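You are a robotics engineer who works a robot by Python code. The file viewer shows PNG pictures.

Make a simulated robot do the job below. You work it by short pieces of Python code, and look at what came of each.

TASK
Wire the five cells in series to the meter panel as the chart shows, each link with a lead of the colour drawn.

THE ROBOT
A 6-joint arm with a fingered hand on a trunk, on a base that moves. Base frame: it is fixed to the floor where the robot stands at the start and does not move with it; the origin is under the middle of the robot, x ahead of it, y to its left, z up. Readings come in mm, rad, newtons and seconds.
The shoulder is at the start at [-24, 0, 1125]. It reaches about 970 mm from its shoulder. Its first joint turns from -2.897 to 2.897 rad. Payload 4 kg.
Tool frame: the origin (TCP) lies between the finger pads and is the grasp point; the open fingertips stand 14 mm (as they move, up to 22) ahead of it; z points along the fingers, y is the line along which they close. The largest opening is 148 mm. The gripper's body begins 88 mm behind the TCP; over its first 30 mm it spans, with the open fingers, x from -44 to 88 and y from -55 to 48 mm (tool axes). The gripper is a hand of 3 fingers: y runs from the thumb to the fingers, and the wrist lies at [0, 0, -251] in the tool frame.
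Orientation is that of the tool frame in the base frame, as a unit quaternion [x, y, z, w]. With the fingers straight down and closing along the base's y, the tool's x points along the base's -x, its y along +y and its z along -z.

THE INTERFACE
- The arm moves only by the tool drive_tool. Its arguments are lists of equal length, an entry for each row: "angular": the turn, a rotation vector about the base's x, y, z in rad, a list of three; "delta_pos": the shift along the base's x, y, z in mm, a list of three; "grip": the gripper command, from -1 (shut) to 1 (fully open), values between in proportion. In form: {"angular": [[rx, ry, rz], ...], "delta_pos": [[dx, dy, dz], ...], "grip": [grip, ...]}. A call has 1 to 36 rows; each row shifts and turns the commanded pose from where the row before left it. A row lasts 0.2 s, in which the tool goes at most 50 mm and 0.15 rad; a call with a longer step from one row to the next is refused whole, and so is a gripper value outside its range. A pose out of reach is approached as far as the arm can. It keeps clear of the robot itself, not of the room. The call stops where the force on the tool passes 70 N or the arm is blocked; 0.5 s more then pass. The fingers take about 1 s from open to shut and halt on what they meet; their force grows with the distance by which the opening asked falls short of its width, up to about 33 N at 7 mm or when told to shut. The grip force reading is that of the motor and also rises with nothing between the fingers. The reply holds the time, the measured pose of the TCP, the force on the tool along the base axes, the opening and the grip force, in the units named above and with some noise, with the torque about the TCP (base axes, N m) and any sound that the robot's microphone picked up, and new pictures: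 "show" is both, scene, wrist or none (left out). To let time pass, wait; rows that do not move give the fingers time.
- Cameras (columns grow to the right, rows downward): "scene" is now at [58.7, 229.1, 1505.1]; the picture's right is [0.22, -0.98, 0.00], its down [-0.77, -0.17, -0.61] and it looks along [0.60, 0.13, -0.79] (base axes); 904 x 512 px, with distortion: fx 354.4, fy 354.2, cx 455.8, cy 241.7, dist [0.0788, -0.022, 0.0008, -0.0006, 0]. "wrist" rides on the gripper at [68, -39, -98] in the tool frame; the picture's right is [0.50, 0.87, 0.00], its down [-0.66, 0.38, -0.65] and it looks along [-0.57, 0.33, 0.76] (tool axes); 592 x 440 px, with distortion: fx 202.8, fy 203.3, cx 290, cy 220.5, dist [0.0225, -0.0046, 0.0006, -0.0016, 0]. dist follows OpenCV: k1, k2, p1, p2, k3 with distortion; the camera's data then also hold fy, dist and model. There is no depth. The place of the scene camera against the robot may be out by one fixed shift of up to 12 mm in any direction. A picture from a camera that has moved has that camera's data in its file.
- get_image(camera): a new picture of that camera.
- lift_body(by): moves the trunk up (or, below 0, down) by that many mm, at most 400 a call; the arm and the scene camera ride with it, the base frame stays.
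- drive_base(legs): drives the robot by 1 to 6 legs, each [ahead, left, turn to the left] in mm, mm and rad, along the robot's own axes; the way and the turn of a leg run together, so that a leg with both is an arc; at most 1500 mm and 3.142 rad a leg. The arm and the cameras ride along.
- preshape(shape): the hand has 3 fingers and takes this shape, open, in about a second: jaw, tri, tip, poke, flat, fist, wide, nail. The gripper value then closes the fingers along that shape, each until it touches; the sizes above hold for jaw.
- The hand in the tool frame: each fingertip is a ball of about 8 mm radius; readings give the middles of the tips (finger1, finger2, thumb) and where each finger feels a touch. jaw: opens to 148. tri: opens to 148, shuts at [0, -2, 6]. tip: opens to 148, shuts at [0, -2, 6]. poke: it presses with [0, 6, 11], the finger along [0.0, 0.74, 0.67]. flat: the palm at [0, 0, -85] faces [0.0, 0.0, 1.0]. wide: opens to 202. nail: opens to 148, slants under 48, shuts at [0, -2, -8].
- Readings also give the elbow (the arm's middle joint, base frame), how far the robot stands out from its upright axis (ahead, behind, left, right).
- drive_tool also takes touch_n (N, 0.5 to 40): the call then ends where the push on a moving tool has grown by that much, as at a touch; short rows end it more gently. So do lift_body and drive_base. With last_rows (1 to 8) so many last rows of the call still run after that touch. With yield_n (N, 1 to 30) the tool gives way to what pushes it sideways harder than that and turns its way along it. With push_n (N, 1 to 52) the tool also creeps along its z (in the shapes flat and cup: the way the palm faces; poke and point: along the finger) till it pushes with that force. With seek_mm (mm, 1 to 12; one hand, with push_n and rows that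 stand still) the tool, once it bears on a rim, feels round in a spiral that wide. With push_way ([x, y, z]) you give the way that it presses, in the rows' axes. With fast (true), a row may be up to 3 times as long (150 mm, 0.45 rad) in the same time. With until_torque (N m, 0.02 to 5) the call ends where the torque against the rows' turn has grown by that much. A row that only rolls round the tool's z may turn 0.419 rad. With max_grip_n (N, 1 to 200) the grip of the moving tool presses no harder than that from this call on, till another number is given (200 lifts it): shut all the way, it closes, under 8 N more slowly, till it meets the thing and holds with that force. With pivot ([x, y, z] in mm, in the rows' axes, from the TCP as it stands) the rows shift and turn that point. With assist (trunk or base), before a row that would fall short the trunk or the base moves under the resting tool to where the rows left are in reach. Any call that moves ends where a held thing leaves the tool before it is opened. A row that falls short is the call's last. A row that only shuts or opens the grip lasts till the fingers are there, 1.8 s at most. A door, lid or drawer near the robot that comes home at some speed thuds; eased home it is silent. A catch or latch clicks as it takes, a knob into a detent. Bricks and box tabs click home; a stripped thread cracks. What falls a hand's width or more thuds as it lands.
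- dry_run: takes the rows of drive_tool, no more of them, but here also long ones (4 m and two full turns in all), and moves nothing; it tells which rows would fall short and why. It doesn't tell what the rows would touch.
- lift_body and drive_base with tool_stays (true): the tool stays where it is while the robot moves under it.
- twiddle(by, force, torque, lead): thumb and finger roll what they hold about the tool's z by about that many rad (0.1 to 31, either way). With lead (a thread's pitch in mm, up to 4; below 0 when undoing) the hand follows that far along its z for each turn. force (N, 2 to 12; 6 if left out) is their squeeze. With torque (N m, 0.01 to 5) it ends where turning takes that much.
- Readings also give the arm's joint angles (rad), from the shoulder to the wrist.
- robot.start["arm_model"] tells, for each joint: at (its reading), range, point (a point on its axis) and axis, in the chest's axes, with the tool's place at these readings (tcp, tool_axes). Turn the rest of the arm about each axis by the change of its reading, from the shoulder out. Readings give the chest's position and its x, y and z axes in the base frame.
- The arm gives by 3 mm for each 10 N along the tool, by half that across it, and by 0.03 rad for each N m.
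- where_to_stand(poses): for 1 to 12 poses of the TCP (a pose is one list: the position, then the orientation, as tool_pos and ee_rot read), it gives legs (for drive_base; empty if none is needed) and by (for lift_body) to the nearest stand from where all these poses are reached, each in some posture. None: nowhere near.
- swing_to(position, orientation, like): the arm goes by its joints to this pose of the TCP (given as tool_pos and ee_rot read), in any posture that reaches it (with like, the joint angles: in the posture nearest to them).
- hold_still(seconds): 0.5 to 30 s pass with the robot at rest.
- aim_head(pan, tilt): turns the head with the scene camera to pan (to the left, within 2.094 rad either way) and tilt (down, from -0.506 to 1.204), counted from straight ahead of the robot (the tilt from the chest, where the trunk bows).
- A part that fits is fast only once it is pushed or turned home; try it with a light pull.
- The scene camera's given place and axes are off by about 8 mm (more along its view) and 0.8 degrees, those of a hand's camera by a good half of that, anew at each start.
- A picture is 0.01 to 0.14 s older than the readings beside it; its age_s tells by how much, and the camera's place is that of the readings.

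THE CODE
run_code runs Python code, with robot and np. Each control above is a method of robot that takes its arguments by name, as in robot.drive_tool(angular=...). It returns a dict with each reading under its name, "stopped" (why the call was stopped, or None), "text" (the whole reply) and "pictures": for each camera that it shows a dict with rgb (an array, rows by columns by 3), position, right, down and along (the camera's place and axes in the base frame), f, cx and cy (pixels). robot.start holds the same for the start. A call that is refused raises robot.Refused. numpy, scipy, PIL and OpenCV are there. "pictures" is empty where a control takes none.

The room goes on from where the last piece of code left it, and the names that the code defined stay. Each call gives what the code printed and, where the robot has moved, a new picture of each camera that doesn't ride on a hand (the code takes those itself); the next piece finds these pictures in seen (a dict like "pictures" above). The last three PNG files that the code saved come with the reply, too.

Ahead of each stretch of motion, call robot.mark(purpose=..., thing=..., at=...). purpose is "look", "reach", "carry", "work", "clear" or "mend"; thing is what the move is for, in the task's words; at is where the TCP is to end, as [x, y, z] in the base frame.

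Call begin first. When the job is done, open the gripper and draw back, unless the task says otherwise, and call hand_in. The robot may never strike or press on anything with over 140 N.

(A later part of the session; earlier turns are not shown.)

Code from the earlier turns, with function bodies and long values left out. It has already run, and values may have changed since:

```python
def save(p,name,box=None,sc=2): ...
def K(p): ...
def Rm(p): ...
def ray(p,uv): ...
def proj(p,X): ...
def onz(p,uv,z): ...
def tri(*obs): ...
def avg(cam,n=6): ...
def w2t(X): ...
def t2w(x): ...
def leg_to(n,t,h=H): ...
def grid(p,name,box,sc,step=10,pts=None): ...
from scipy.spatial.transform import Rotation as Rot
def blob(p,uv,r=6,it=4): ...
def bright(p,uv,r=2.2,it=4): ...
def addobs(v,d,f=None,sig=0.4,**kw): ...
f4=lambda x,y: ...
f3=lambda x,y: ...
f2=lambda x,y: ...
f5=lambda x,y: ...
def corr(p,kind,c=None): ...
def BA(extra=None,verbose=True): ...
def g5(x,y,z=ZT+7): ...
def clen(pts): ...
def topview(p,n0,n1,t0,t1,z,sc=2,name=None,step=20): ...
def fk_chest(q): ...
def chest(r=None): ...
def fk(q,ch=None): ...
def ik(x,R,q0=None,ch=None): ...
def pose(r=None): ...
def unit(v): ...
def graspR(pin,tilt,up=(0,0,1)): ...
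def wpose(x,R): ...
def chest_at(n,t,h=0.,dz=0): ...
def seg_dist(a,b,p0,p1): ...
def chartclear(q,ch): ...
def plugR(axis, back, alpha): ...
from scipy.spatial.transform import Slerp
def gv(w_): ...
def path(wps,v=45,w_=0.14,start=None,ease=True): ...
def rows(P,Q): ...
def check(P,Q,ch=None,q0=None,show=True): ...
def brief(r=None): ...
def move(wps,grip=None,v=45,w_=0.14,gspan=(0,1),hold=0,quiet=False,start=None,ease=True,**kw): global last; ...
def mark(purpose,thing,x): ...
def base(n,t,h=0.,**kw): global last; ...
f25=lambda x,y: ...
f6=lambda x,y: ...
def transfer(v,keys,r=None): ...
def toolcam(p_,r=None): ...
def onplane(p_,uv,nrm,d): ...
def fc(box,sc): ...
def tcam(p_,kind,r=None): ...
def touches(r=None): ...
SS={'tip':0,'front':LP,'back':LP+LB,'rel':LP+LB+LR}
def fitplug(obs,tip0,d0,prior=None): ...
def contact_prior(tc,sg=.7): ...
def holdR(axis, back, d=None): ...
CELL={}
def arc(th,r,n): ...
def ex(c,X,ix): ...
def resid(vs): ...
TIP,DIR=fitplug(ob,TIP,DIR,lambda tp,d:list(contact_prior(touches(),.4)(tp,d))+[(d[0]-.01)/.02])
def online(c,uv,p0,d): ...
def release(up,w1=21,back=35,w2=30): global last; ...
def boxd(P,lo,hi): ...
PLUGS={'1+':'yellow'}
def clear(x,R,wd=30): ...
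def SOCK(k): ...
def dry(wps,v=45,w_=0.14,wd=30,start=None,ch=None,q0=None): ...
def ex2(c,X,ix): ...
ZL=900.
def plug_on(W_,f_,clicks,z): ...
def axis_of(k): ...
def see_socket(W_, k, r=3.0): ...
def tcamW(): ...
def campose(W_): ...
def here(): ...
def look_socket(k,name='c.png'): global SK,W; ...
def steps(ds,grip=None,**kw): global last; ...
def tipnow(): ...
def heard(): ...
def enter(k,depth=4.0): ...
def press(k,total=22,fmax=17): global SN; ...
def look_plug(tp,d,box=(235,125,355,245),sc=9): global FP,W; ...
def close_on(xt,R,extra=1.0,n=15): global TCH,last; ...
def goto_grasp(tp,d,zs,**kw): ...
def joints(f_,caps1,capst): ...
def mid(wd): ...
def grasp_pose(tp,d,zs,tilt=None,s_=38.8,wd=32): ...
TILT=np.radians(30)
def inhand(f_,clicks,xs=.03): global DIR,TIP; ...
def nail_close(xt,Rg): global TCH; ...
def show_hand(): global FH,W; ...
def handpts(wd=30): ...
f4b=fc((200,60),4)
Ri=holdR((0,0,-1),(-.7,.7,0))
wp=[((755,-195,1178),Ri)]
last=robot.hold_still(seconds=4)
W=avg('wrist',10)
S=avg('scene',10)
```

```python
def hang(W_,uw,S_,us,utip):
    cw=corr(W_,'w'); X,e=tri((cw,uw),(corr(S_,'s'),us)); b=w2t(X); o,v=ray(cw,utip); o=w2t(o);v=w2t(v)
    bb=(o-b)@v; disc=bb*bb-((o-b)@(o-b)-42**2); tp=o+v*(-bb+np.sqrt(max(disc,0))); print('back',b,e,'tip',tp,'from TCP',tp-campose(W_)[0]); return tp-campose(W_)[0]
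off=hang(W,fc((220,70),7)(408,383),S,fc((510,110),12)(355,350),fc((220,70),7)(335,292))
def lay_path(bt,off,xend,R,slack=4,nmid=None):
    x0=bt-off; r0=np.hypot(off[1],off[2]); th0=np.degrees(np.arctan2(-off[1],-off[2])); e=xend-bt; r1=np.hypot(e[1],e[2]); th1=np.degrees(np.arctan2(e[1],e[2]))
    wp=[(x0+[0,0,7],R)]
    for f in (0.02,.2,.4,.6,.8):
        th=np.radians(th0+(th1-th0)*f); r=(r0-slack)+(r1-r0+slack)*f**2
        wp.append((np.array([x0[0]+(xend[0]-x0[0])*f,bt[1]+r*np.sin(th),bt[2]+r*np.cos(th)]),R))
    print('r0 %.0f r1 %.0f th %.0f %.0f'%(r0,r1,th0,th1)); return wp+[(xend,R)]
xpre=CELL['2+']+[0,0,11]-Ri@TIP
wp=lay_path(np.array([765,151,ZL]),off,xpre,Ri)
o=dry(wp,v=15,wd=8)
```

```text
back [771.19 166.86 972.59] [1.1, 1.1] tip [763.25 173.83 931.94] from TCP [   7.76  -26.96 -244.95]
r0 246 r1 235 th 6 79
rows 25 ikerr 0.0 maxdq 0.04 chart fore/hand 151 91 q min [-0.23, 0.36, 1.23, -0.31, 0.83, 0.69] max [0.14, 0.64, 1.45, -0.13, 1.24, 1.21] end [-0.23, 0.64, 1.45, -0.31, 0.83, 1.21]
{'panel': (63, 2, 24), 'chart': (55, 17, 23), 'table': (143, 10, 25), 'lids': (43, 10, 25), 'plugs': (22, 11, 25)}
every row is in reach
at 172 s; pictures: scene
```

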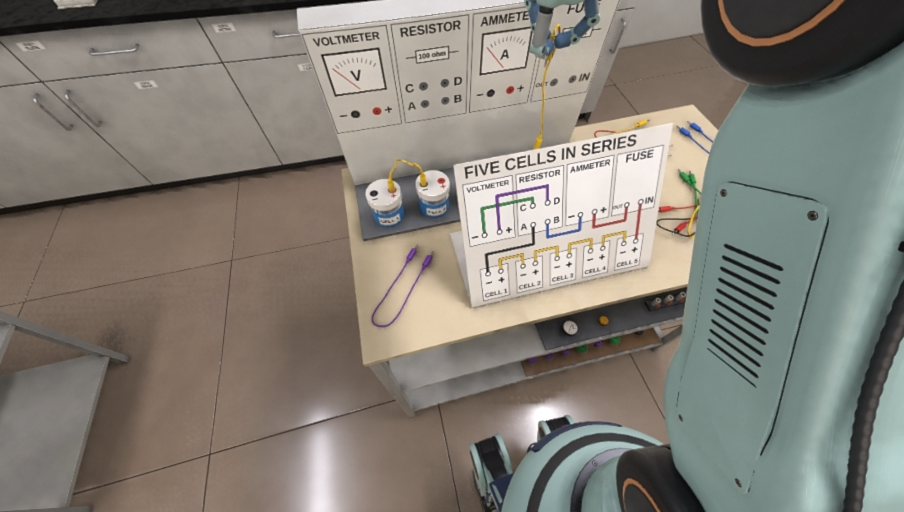

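```python
wp=lay_path(np.array([763,153,ZL]),off,xpre,Ri,slack=3)
mark('carry','second yellow lead into cell 2 +',xpre-[0,0,27])
move(wp,v=14,hold=1,start=here())
def look_socket(k,name='c.png',box=(235,140,335,260),sc=9):
    global W,SK,FH
    W=avg('wrist',5); SK=see_socket(W,k); x,R=campose(W); print('socket',SK,'off',SK-SOCK(k),'tip',x+R@TIP,'dir',R@DIR); FH=fc(box[:2],sc)
    P=proj(tcamW(),np.array([TIP-DIR*s_ for s_ in SS.values()])); print('pred',np.round((P+.5-box[:2])*sc).tolist())
    grid(W,name,box,sc,10,np.r_[proj(corr(W,'w'),t2w(SK)),P])
look_socket('2+'); save(W,'b.png',(180,60,480,280),4); S=avg('scene',3); grid(S,'a.png',(370,90,570,240),5,10)
```

```text
r0 246 r1 233 th 6 79
t=177.7 x [773.15 379.94 946.1 ] z [0.159, -0.161, -0.974] y [0.687, -0.691, 0.226] F [ 0.07  0.31 -0.2 ] w 12.1 gf 33.0 tips [[11.1, 5.4, -10.6], [-11.4, 5.0, -9.6], [-0.5, -11.2, -11.2]] stop None
  | touch: [[6.0, 5.0, -3.9], [-4.7, 5.8, -4.0], [1.1, -5.3, -4.0]]
  | joints allow a turn about the tool's z of: [1.745, -4.189]
  | stops so far: 1
socket [775. 382. 900.] off [0.3 1.2 0. ] tip [774.82 380.25 911.71] dir [-0. -0. -1.]
pred [[429.0, 384.0], [465.0, 507.0], [540.0, 766.0], [574.0, 886.0]]
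at 178 s; pictures: scene, c.png, b.png, a.png
```

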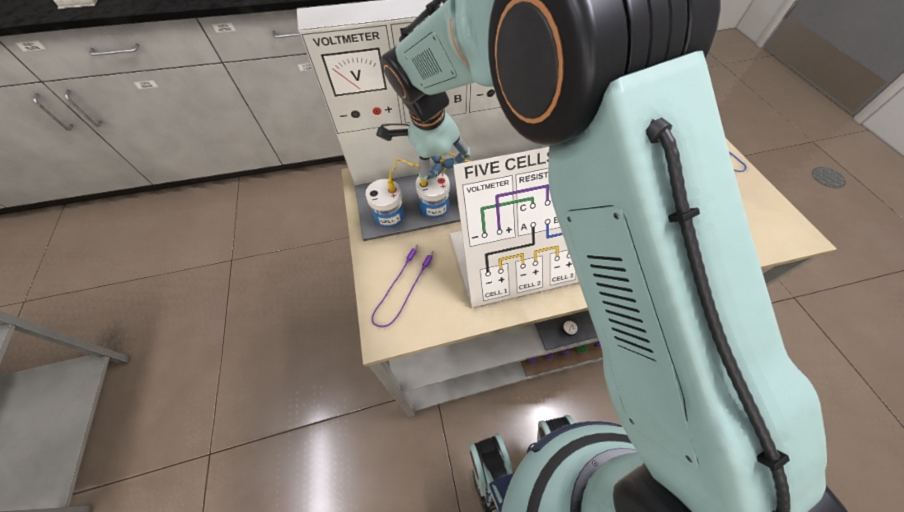

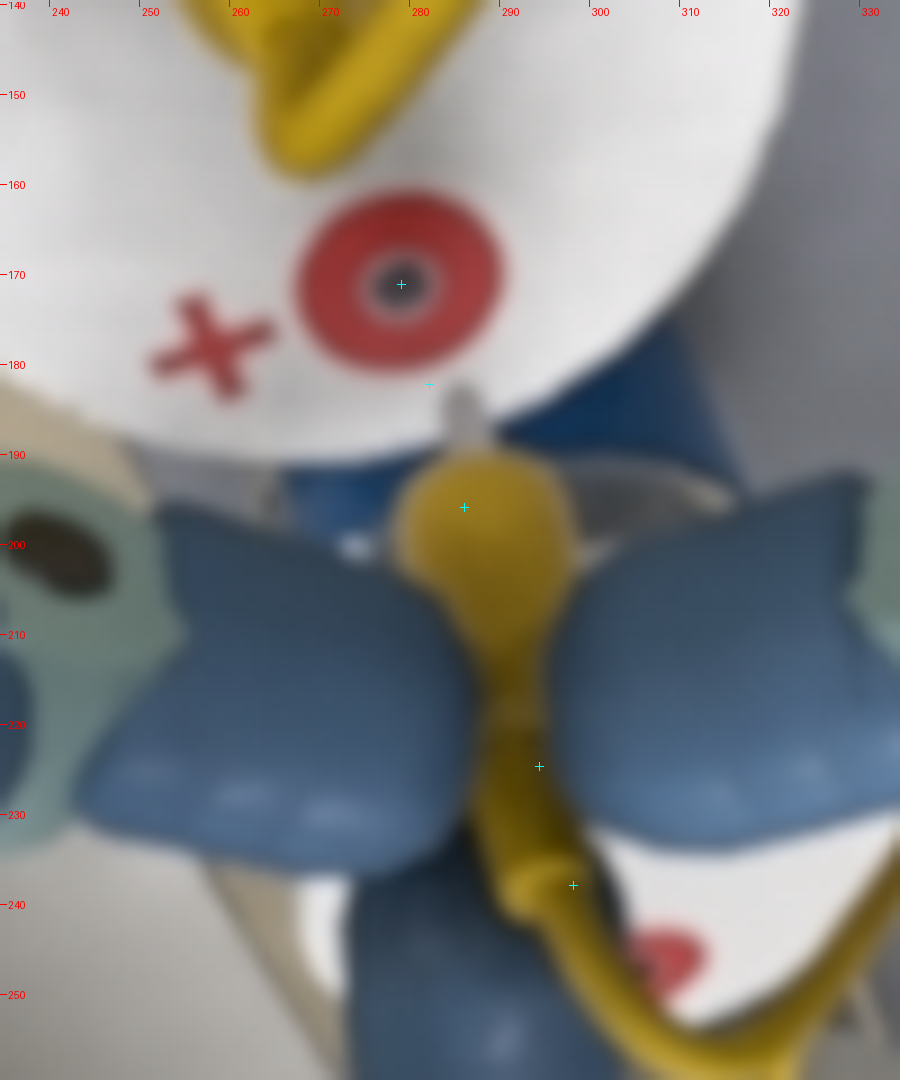

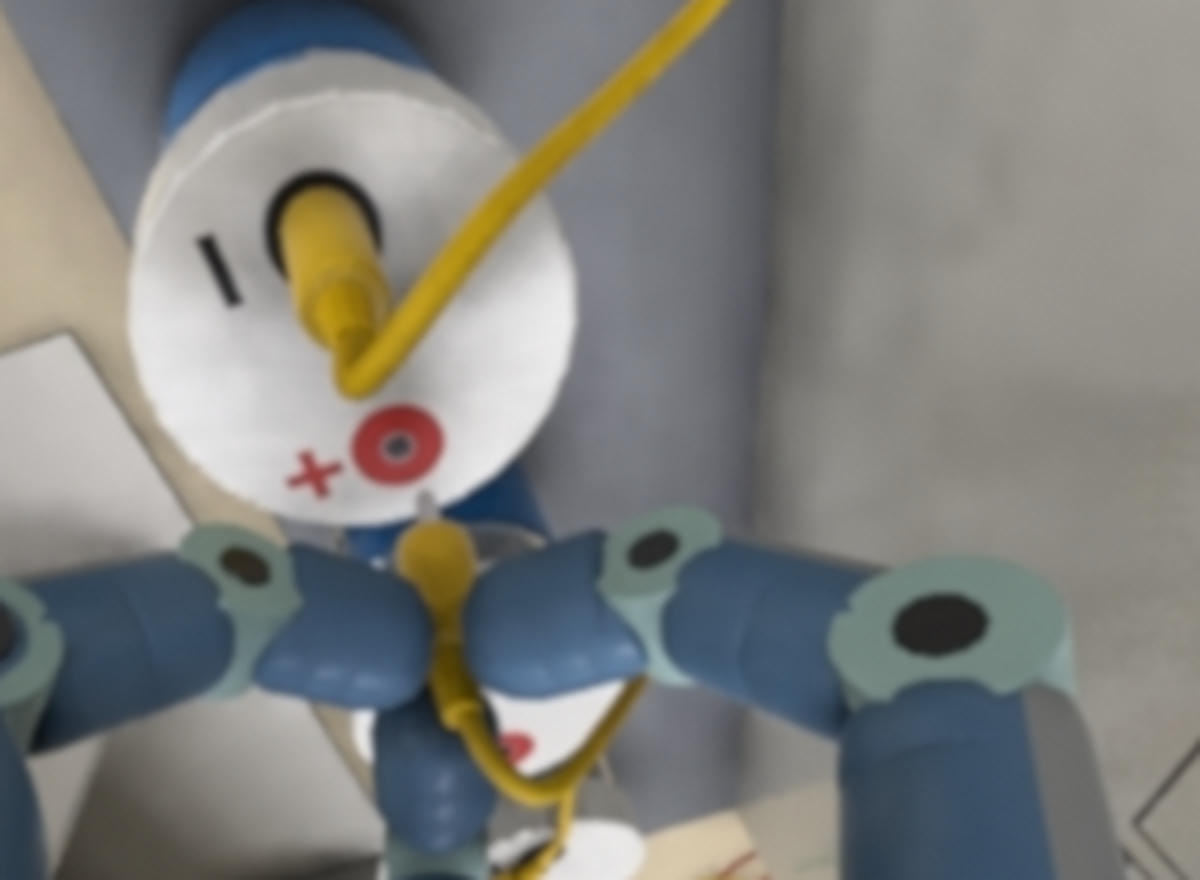

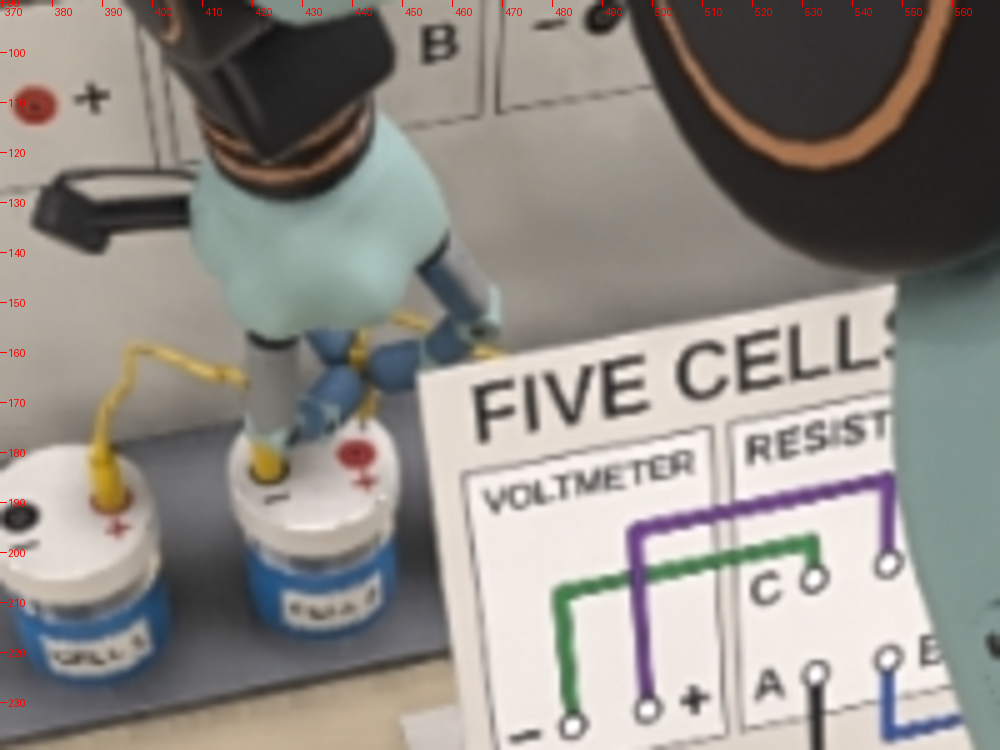

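```python
def tcamS(S_):
    x,R=here(); c=corr(S_,'s'); q=dict(c); q['position']=R.T@(w2t(c['position'])-x)
    for k in ('right','down','along'): q[k]=R.T@w2t(c[k])
    return q
TCH=[touches(),[[7.1,5.1,-3.8],[-5.1,5.3,-3.7]]]
inhand(FH,{'tip':(462,385),'front':(484,520),'rel':(546,890)},xs=.06)
print('scene tip px',(proj(tcamS(S),TIP)[0]+.5-[370,90])*5)
def align(k):
    # turn about the pin's tip until the plug is square to the socket, and go over it
    x,R=here(); ax=axis_of(k); dv=R@DIR; rv=np.cross(dv,-ax); ang=np.arcsin(np.linalg.norm(rv)); R2=Rot.from_rotvec(unit(rv)*ang).as_matrix()@R if ang>.025 else R
    print('tilt %.1f'%np.degrees(ang)); move([(SK+ax*3.5-R2@TIP,R2)],v=4,w_=.06,start=(x,R),quiet=True,ease=False)
def enter(k,depth=4.0):
    global W
    align(k); ax=axis_of(k)
    e=SK-tipnow(); h=-(e@ax); lat=e+h*ax; print('lat',lat,'h %.1f'%h)
    n=int(np.ceil((h+depth)/1.2)); steps([(lat if i==0 and np.linalg.norm(lat)>.6 else 0)-ax*(h+depth)/n for i in range(n)],touch_n=3)
    e=tipnow()-SK; print('tip-socket',e,'F',w2t(last['force']),last['stopped'] and 'touch',touches())
    W=avg('wrist',2); grid(W,'c.png',(245,155,335,255),9,10)
enter('2+')
```

```text
tip [ 1.65 -3.86 34.59] dir [0.034, -0.153, 0.988] alpha 9.0 res [ 0.1  0.6 -0.1 -1.3  0.2  0.2 -0.  -0.1  1.1  0.6] sd [0.5  0.4  0.72]
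side contacts s=39.4, below equator 3.2; thumb knuckle front at s=38.6
scene tip px [359.73 431.18]
tilt 4.7
lat [-0.93  0.44  0.  ] h 2.2
tip-socket [ 0.64  0.21 -0.76] F [ 0.68 -0.41 -0.1 ] None [[5.8, 4.6, -4.4], [-4.5, 4.4, -3.9], [1.3, -4.6, -4.0]]
at 180 s; pictures: scene, c.png
```

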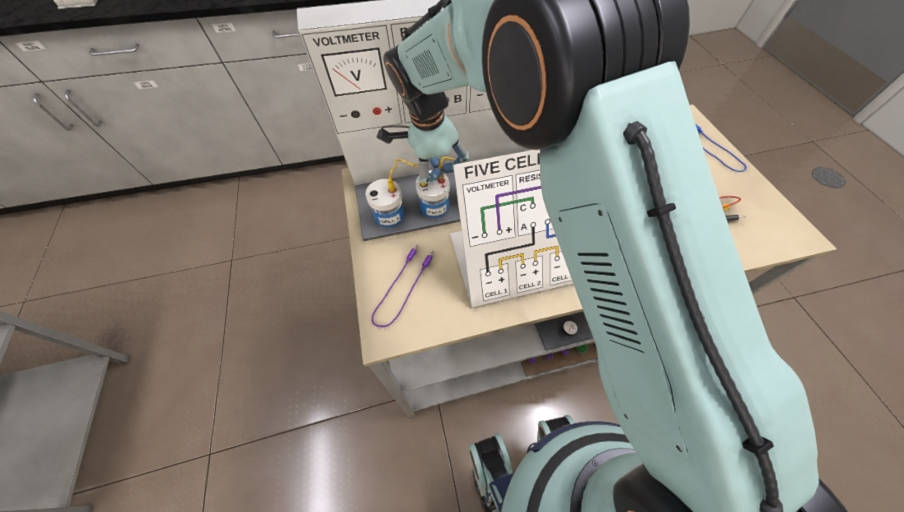

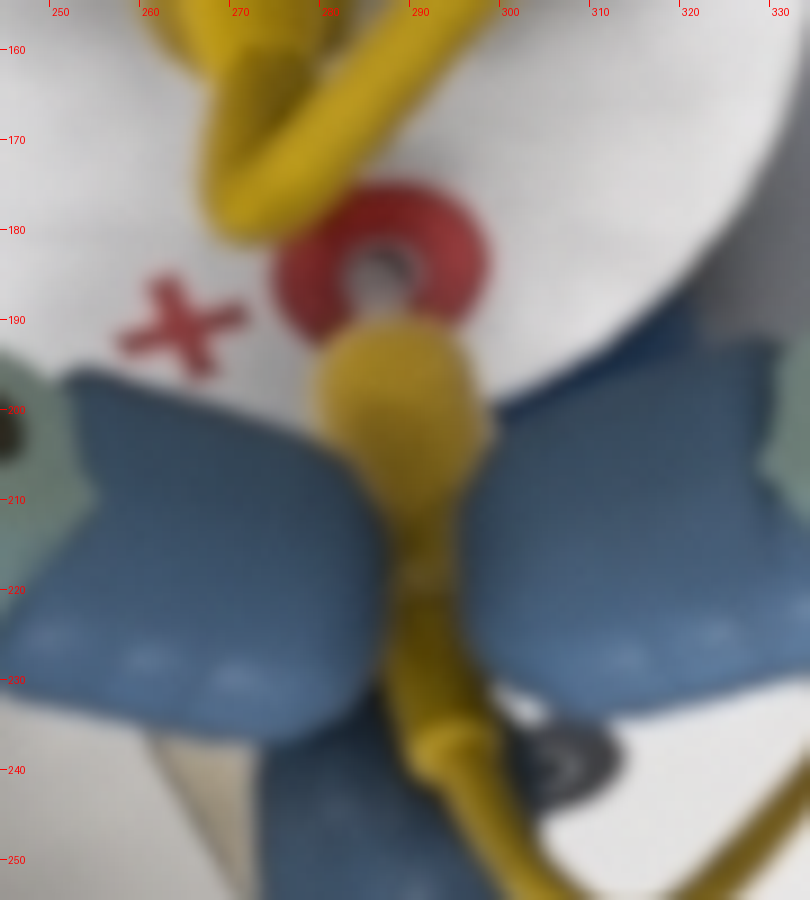

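```python
def press(k,fmax=16,n0=16):
    ax=axis_of(k); sn=[]
    for it in range(6):
        dep=-((tipnow()-SK)@ax); todo=(15.5-dep+5) if it==0 else 2.5; n=int(np.ceil(todo/2))
        steps([-ax*todo/n]*n+[0*ax],touch_n=fmax if it==0 else 10,max_grip_n=200); sn+=heard(); F=w2t(last['force'])
        print('depth %.1f'%-((tipnow()-SK)@ax),'F',F,last['stopped'] and 'touch',heard(),touches())
        if sn or F@ax>24 or not all(touches()[:2]): break
    return bool(sn)
def pull(k):
    ax=axis_of(k); F=w2t(last['force'])@ax; d0=tipnow()@ax
    for it in range(4):
        dd=min((F+3.5)*.42,9); n=int(np.ceil(dd/2.5)); steps([ax*dd/n]*n+[0*ax]*2); F=w2t(last['force'])@ax
        if F<-2 or tipnow()@ax-d0>6: break
    print('pull %.1f N, moved %.1f'%(-F,tipnow()@ax-d0),heard()); return F<-2
mark('work','second yellow lead, plug in cell 2 +',here()[0]-[0,0,15])
steps([[0,0,-1.3]]*4,touch_n=4); print(tipnow()-SK,w2t(last['force']),last['stopped'])
if (tipnow()-SK)[2]<-3:
    ok=press('2+')
    if ok: pull('2+')
W=avg('wrist',2); grid(W,'c.png',(245,155,335,255),9,10)
```

```text
[-0.93 -0.31 -6.51] [0.91 1.32 0.2 ] stopped in row 4: the force on the tool changed by as much as was asked; the commanded pose now lies on the row's line, as far along as the tool got
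depth 16.2 F [-0.67  0.05 10.9 ] None ['heard: snap'] [[6.1, 4.5, -3.7], [-5.0, 5.7, -3.4], [0.9, -5.4, -4.0]]
pull 2.3 N, moved 0.6 []
at 185 s; pictures: scene, c.png
```

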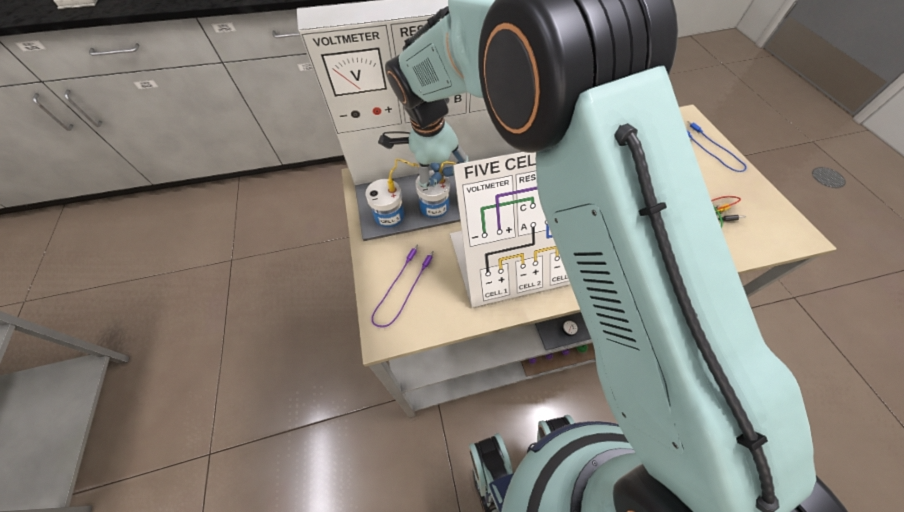

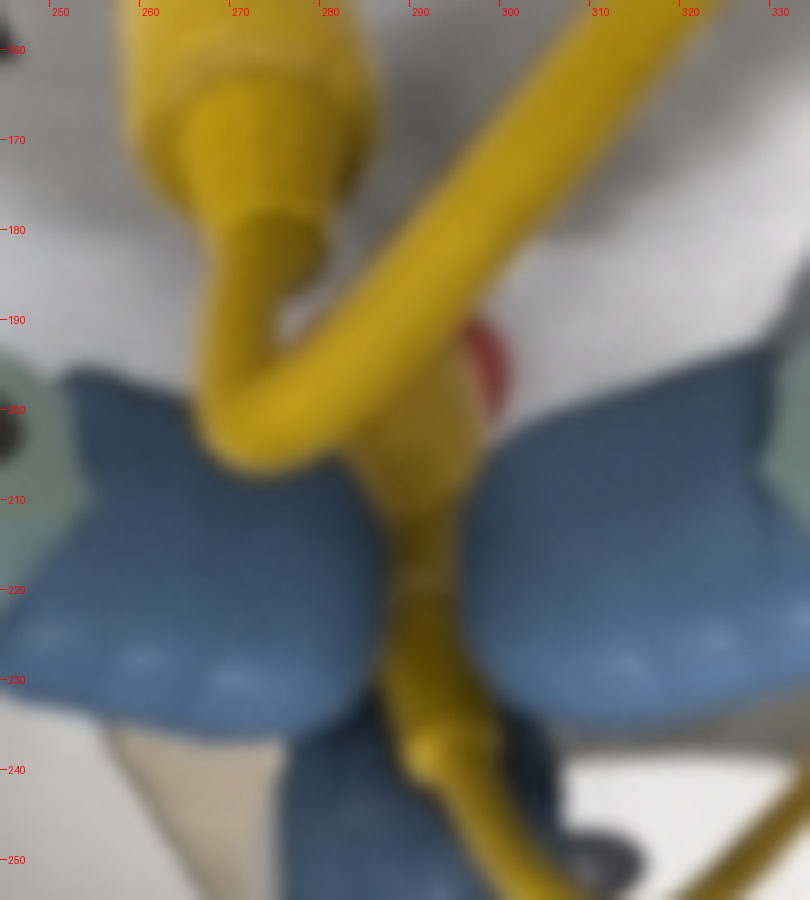

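```python
PLUGS['2+']='yellow'
def let_go(k,thing,dist=48):
    x,R=pose(); ax=axis_of(k); x1=x+ax*dist-R[:,1]*6; mark('clear',thing,x1)
    steps([0*ax,0*ax],grip=[gv(20),gv(26)]); return [(x+ax*18-R[:,1]*1,R),(x1,R)]
x,R=pose(); Rg=graspR((0,-1,0),TILT); xt,_=grasp_pose(np.array([770,160,906.]),np.array([0,-1,0.]),ZL,s_=42,wd=26); xl=xt-55*Rg[:,2]+[0,12,0]
Rh=Slerp([0,1],Rot.from_matrix([R,Rg]))([.45]).as_matrix()
wp=[(x+[0,0,18],R),(x+[-4,4,48],R),((785,320,985),Rh[0]),(xl+[8,0,0],Rg)]
o=dry(wp,v=28,w_=.145,wd=26)
```

```text
rows 20 ikerr 0.0 maxdq 0.15 chart fore/hand 142 99 q min [-0.22, 0.65, 1.05, -0.6, 0.88, -1.16] max [-0.1, 0.8, 1.36, -0.21, 1.32, 1.14] end [-0.1, 0.75, 1.28, -0.6, 1.12, -1.16]
{'panel': (33, 7, 15), 'chart': (21, 15, 18), 'table': (117, 10, 0), 'lids': (17, 10, 0), 'plugs': (4, 5, 0)}
every row is in reach
at 185 s; pictures: scene
```

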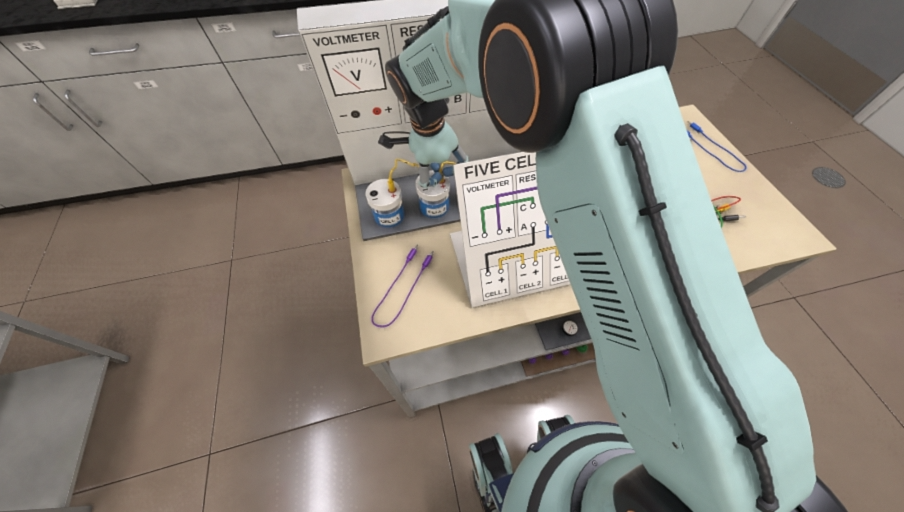

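```python
w0=let_go('2+','second yellow lead, plug in cell 2 +',60)
wp=w0+[((786,318,995),Rh[0]),(xl+[8,0,4],Rg)]
move(w0,v=25,quiet=True); W=avg('wrist',2); save(W,'b.png',(180,60,480,320),3)
mark('reach','second yellow lead, second plug',xt)
move(wp[2:],v=28,w_=.145,quiet=True)
W=avg('wrist',5); FP=fc((220,110),7); grid(W,'c.png',(220,110,380,270),7,10)
```

```text
at 191 s; pictures: scene, b.png, c.png
```

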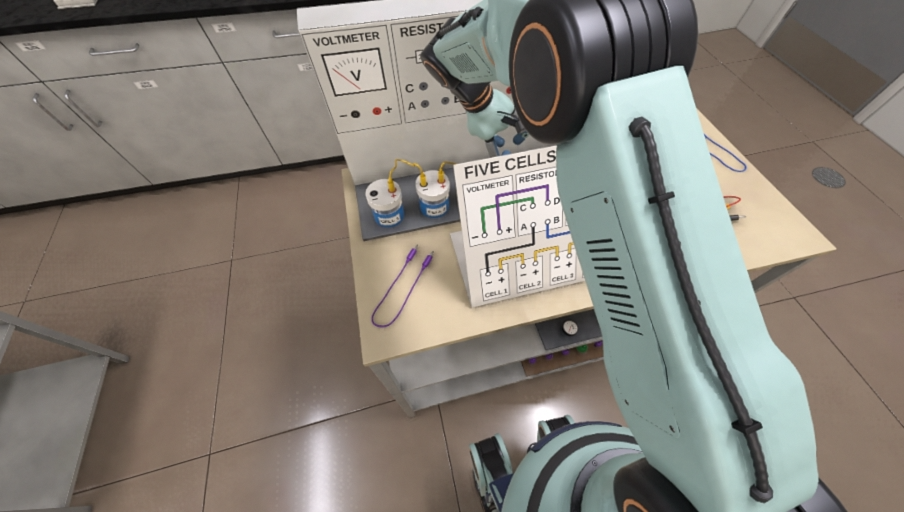

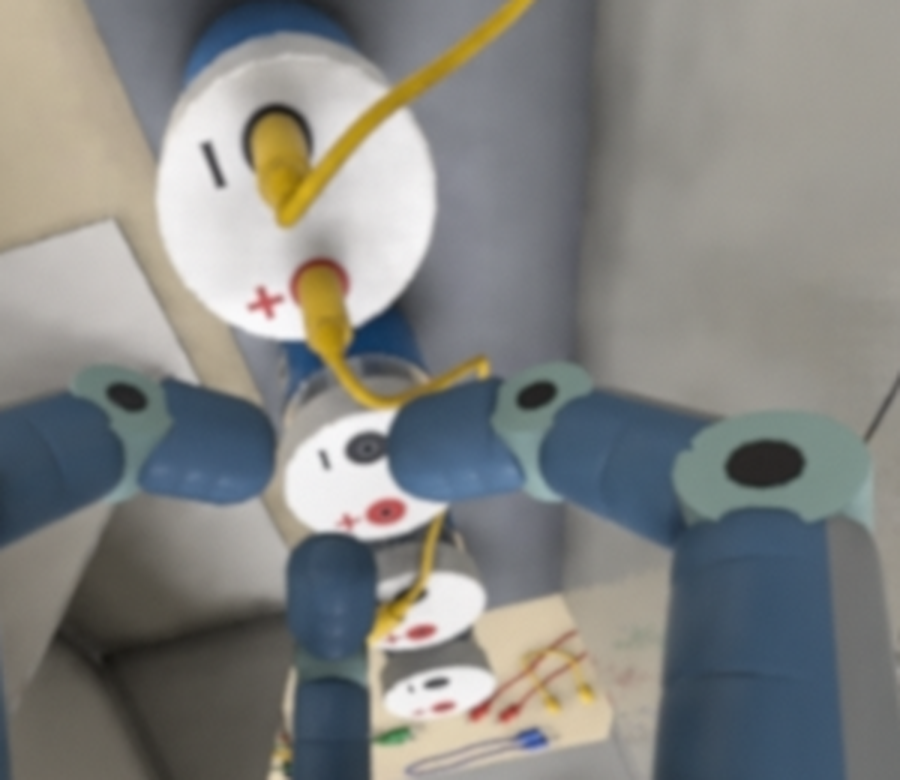

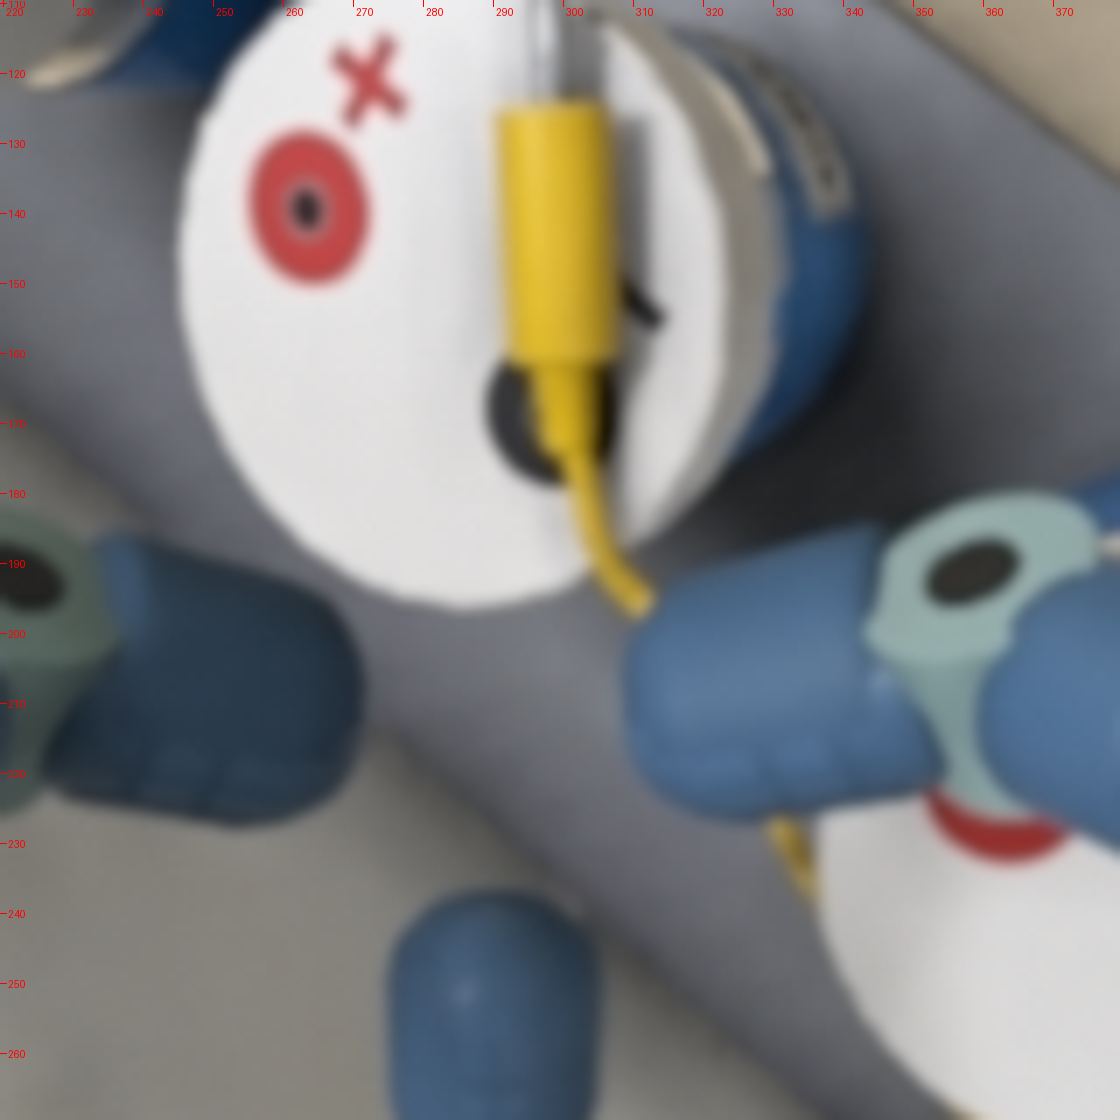

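```python
tp,d=plug_on(W,FP,{'front':(553,105),'back':(561,362),'rel':(567,452)},ZL); print(np.degrees(np.arctan2(-d[0],-d[1])), tp-42*d)
for a in (42,36,30,24):
    dd=np.array([-np.sin(np.radians(a)),-np.cos(np.radians(a)),0]); gp=tp-42*d
    xt,Rg=grasp_pose(gp+42*dd,dd,ZL,s_=42,wd=26); q,e=ik(xt,Rg); print(a,clear(xt,Rg,26),np.round(q,2),round(e,1),chartclear(q,chest()),xt-251*Rg[:,2])
```

```text
plug tip [733.73 175.95 906.4 ] dir [-0.8  -0.61  0.  ] scale 1.01
52.71879884951839 [767.14 201.39 906.4 ]
42 {'panel': (2, 20), 'chart': (44, 15), 'table': (101, 0), 'lids': (0, 5), 'plugs': (102, 4)} [ 0.01  1.02  0.    0.89 -0.38  1.48 -0.74] 0.0 [137, 144] [ 842.19  284.74 1123.76]
36 {'panel': (11, 20), 'chart': (39, 15), 'table': (101, 0), 'lids': (0, 5), 'plugs': (102, 4)} [ 0.    0.98  0.    0.96 -0.42  1.41 -0.8 ] 0.0 [138, 141] [ 833.07  292.13 1123.76]
30 {'panel': (21, 20), 'chart': (36, 15), 'table': (101, 0), 'lids': (0, 0), 'plugs': (102, 4)} [-0.01  0.95  0.    1.03 -0.46  1.34 -0.86] 0.0 [137, 136] [ 823.22  298.52 1123.76]
24 {'panel': (31, 20), 'chart': (32, 15), 'table': (101, 0), 'lids': (0, 0), 'plugs': (104, 4)} [-0.02  0.91  0.    1.1  -0.5   1.27 -0.92] 0.0 [135, 131] [ 812.76  303.85 1123.76]
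at 191 s; pictures: none, as the robot has not moved
```

```python
a=np.radians(40); dd=np.array([-np.sin(a),-np.cos(a),0]); gp=tp-41.5*d
xt,Rg=grasp_pose(gp+42*dd,dd,ZL,s_=42,wd=26)
wp=[(xt+[0,6,24],Rg),(xt+[0,0,5],Rg)]
o=dry(wp,v=18,w_=.12,wd=26)
mark('reach','second yellow lead, second plug',xt)
move(wp,v=18,w_=.12,quiet=True,start=here()); print(w2t(last['force']),last['stopped'])
look_plug(tp,d,(235,150,355,270),8)
```

```text
rows 9 ikerr 0.0 maxdq 0.07 chart fore/hand 141 115 q min [-0.1, 0.75, 0.92, -0.6, 1.13, -1.16] max [0.01, 0.99, 1.28, -0.4, 1.48, -0.76] end [0.01, 0.99, 0.92, -0.4, 1.46, -0.76]
{'panel': (5, 20, 8), 'chart': (16, 15, 3), 'table': (106, 0, 9), 'lids': (5, 5, 9), 'plugs': (102, 2, 6)}
every row is in reach
[ 0.32 -1.01  0.2 ] None
pred {'tip': [255.0, 195.0], 'front': [380.0, 354.0], 'back': [592.0, 623.0], 'rel': [671.0, 724.0]}
at 193 s; pictures: scene, c.png
```

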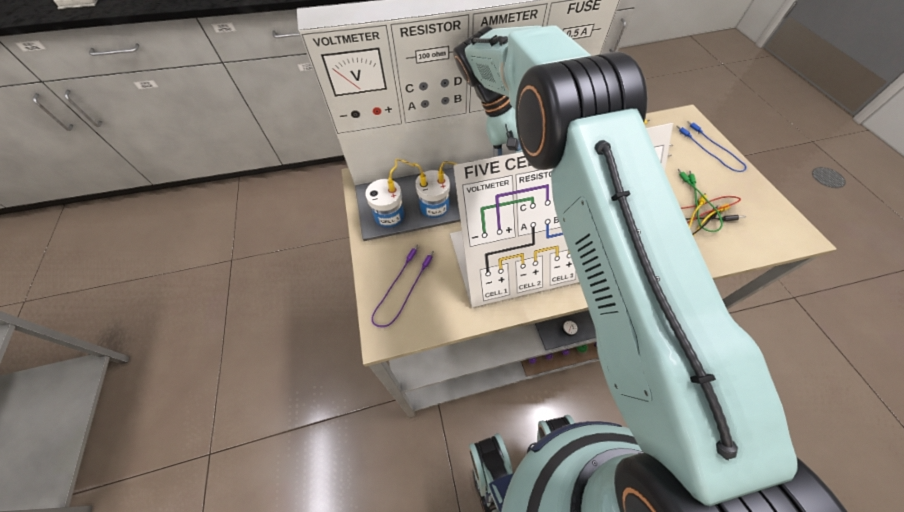

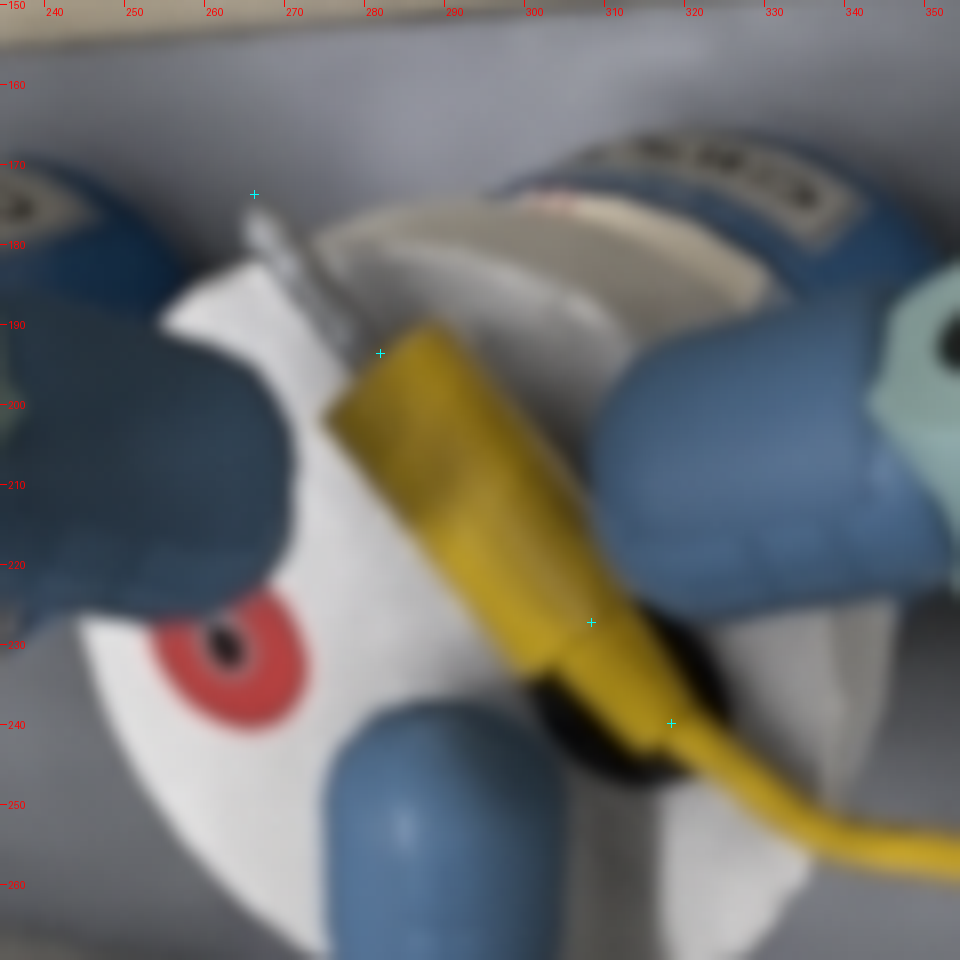

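```python
tp,d=plug_on(W,FP,{'tip':(250,208),'front':(378,371),'back':(586,634),'rel':(672,733)},ZL)
xt,_=grasp_pose(tp-40.5*d+42*dd,dd,ZL,s_=42,wd=26)
nail_close(xt,Rg)
mark('carry','second yellow lead, second plug to cell 3 -',xt+[0,0,30])
steps([[0,0,4],[-2,2,9],[-3,3,10]]); steps([[-2,2,4],[-1,1,3],[0,0,0]],max_grip_n=200); brief()
show_hand()
```

```text
plug tip [734.93 175.37 906.4 ] dir [-0.79 -0.61 -0.  ] scale 1.00
down [-2.35  0.18 -0.11] [-0.57  0.23  1.8 ] [[17.1, 15.0, -0.8], [-18.1, 15.8, -1.0], None]
closed [[11.7, 7.0, -9.7], [-13.2, 6.0, -9.5], [0.2, -14.8, -10.7]] [[6.7, 8.2, -4.5], [-6.5, 6.7, -5.8], [2.8, -9.6, -4.4]] 4.9 [0.65 0.31 5.7 ]
t=198.6 x [750.71 200.05 931.9 ] z [-0.324, -0.383, -0.865] y [0.555, 0.663, -0.502] F [-0.75  0.69 -0.5 ] w 12.1 gf 19.8 tips [[11.9, 6.5, -9.3], [-11.7, 4.1, -9.2], [0.6, -8.7, -11.5]] stop None
  | touch: [[7.7, 6.5, -2.8], [-4.5, 4.5, -2.8], [2.8, -3.2, -5.1]]
  | joints allow a turn about the tool's z of: [3.665, -2.269]
  | stops so far: 1
at 199 s; pictures: scene, c.png
```

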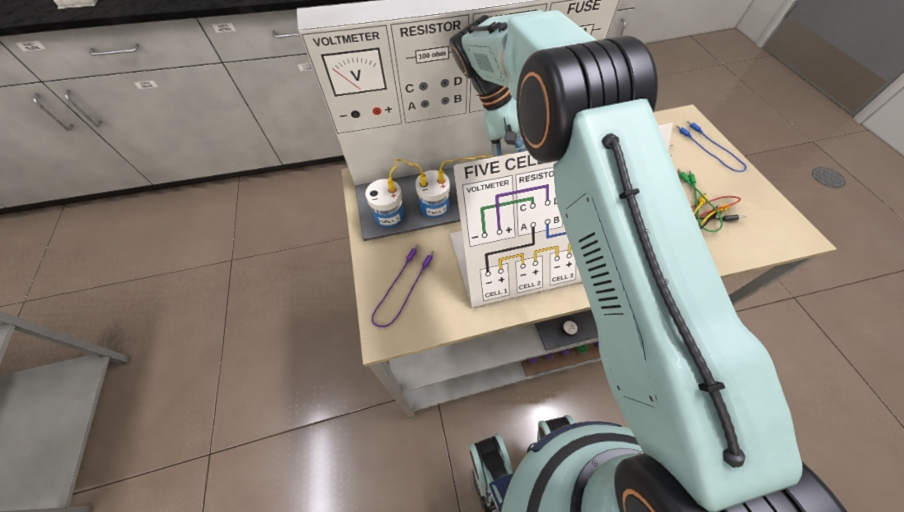

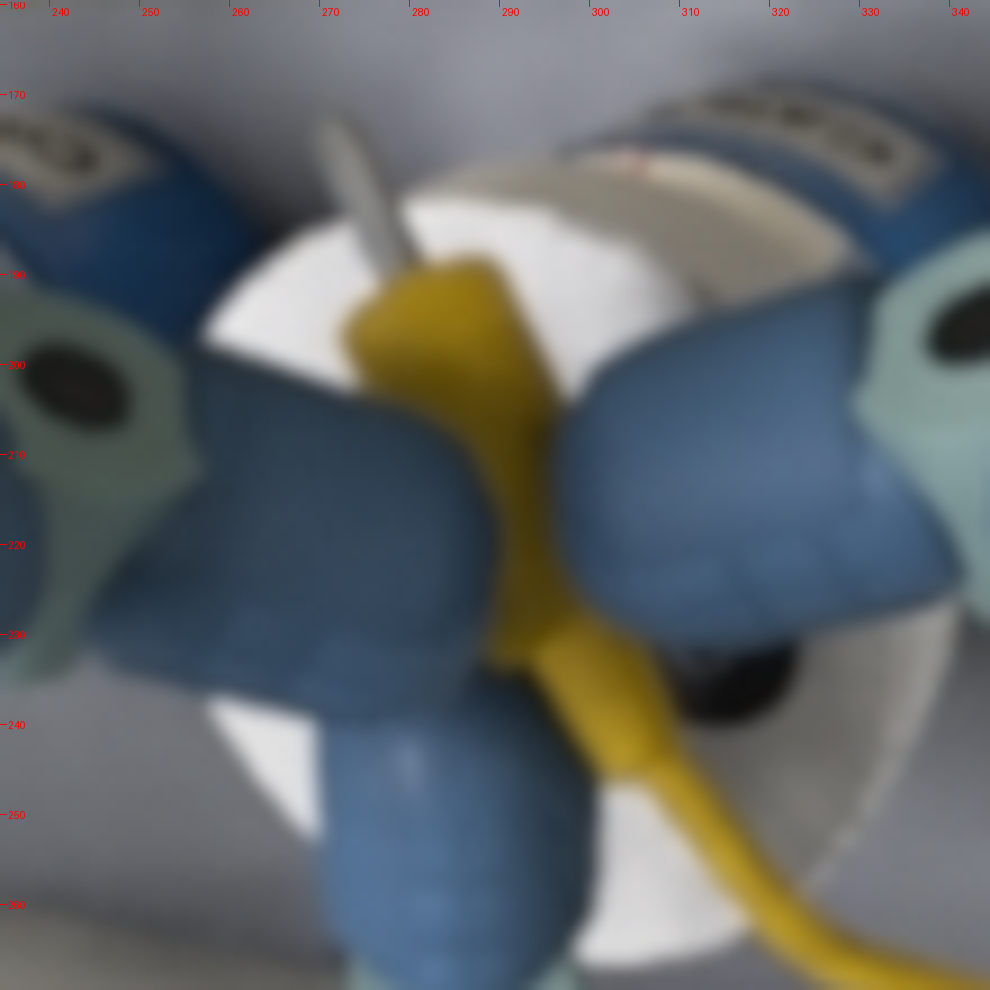

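```python
inhand(FH,{'tip':(335,122),'front':(422,305),'back':(545,632),'rel':(645,765)},xs=.3)
Ri=holdR((0,0,-1),(-.2,-1,0)); x,R=pose()
xpre=CELL['3-']+[0,0,11]-Ri@TIP
Rh=Slerp([0,1],Rot.from_matrix([R,Ri]))([.35]).as_matrix()
wp=[((768,230,965),Rh[0]),(xpre+[0,-12,38],Ri)]
o=dry(wp+[(xpre,Ri),(xpre-[0,0,27],Ri)],v=22,w_=.13,wd=8)
```

```text
tip [  7.74 -17.67  25.43] dir [0.188, -0.559, 0.808] alpha 36.1 res [ 0.   0.4 -0.9 -0.9  3.1 -0.3 -2.   0.4  0.  -0.2  1.   0.6] sd [0.5  0.37 0.64]
side contacts s=37.0, below equator 2.9; thumb knuckle front at s=21.1
rows 16 ikerr 0.0 maxdq 0.16 chart fore/hand 100 92 q min [-0.01, 0.64, 0.96, -0.39, 1.02, -2.41] max [0.23, 0.94, 1.39, 0.8, 1.47, -0.75] end [0.21, 0.79, 1.39, 0.8, 1.02, -2.41]
{'panel': (12, 20, 0), 'chart': (5, 15, 8), 'table': (102, 11, 16), 'lids': (2, 11, 16), 'plugs': (54, 6, 16)}
every row is in reach
at 199 s; pictures: scene
```

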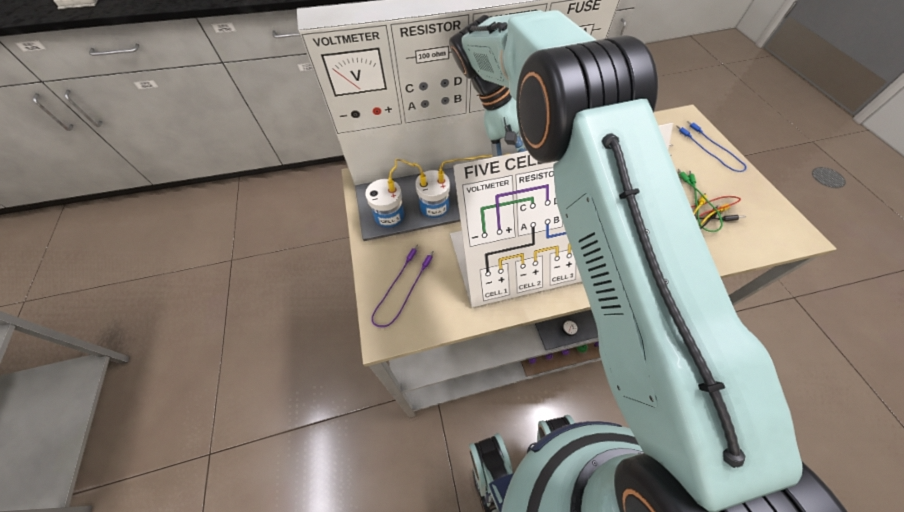

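```python
import inspect
S=avg('scene',4); save(S,'s.png',None,1.6)
W=avg('wrist',4); save(W,'w.png',None,2)
print(here(),TCH if 'TCH' in globals() else None,last['fingertips'],touches())
```

```text
(array([751.66, 200.14, 932.23]), array([[-0.77,  0.56, -0.32],
       [ 0.64,  0.66, -0.38],
       [ 0.  , -0.5 , -0.86]])) [[[7.7, 6.5, -2.8], [-4.5, 4.5, -2.8], [2.8, -3.2, -5.1]]] [[11.9, 6.5, -9.3], [-11.7, 4.1, -9.2], [0.6, -8.7, -11.5]] [[7.7, 6.5, -2.8], [-4.5, 4.5, -2.8], [2.8, -3.2, -5.1]]
at 199 s; pictures: s.png, w.png
```

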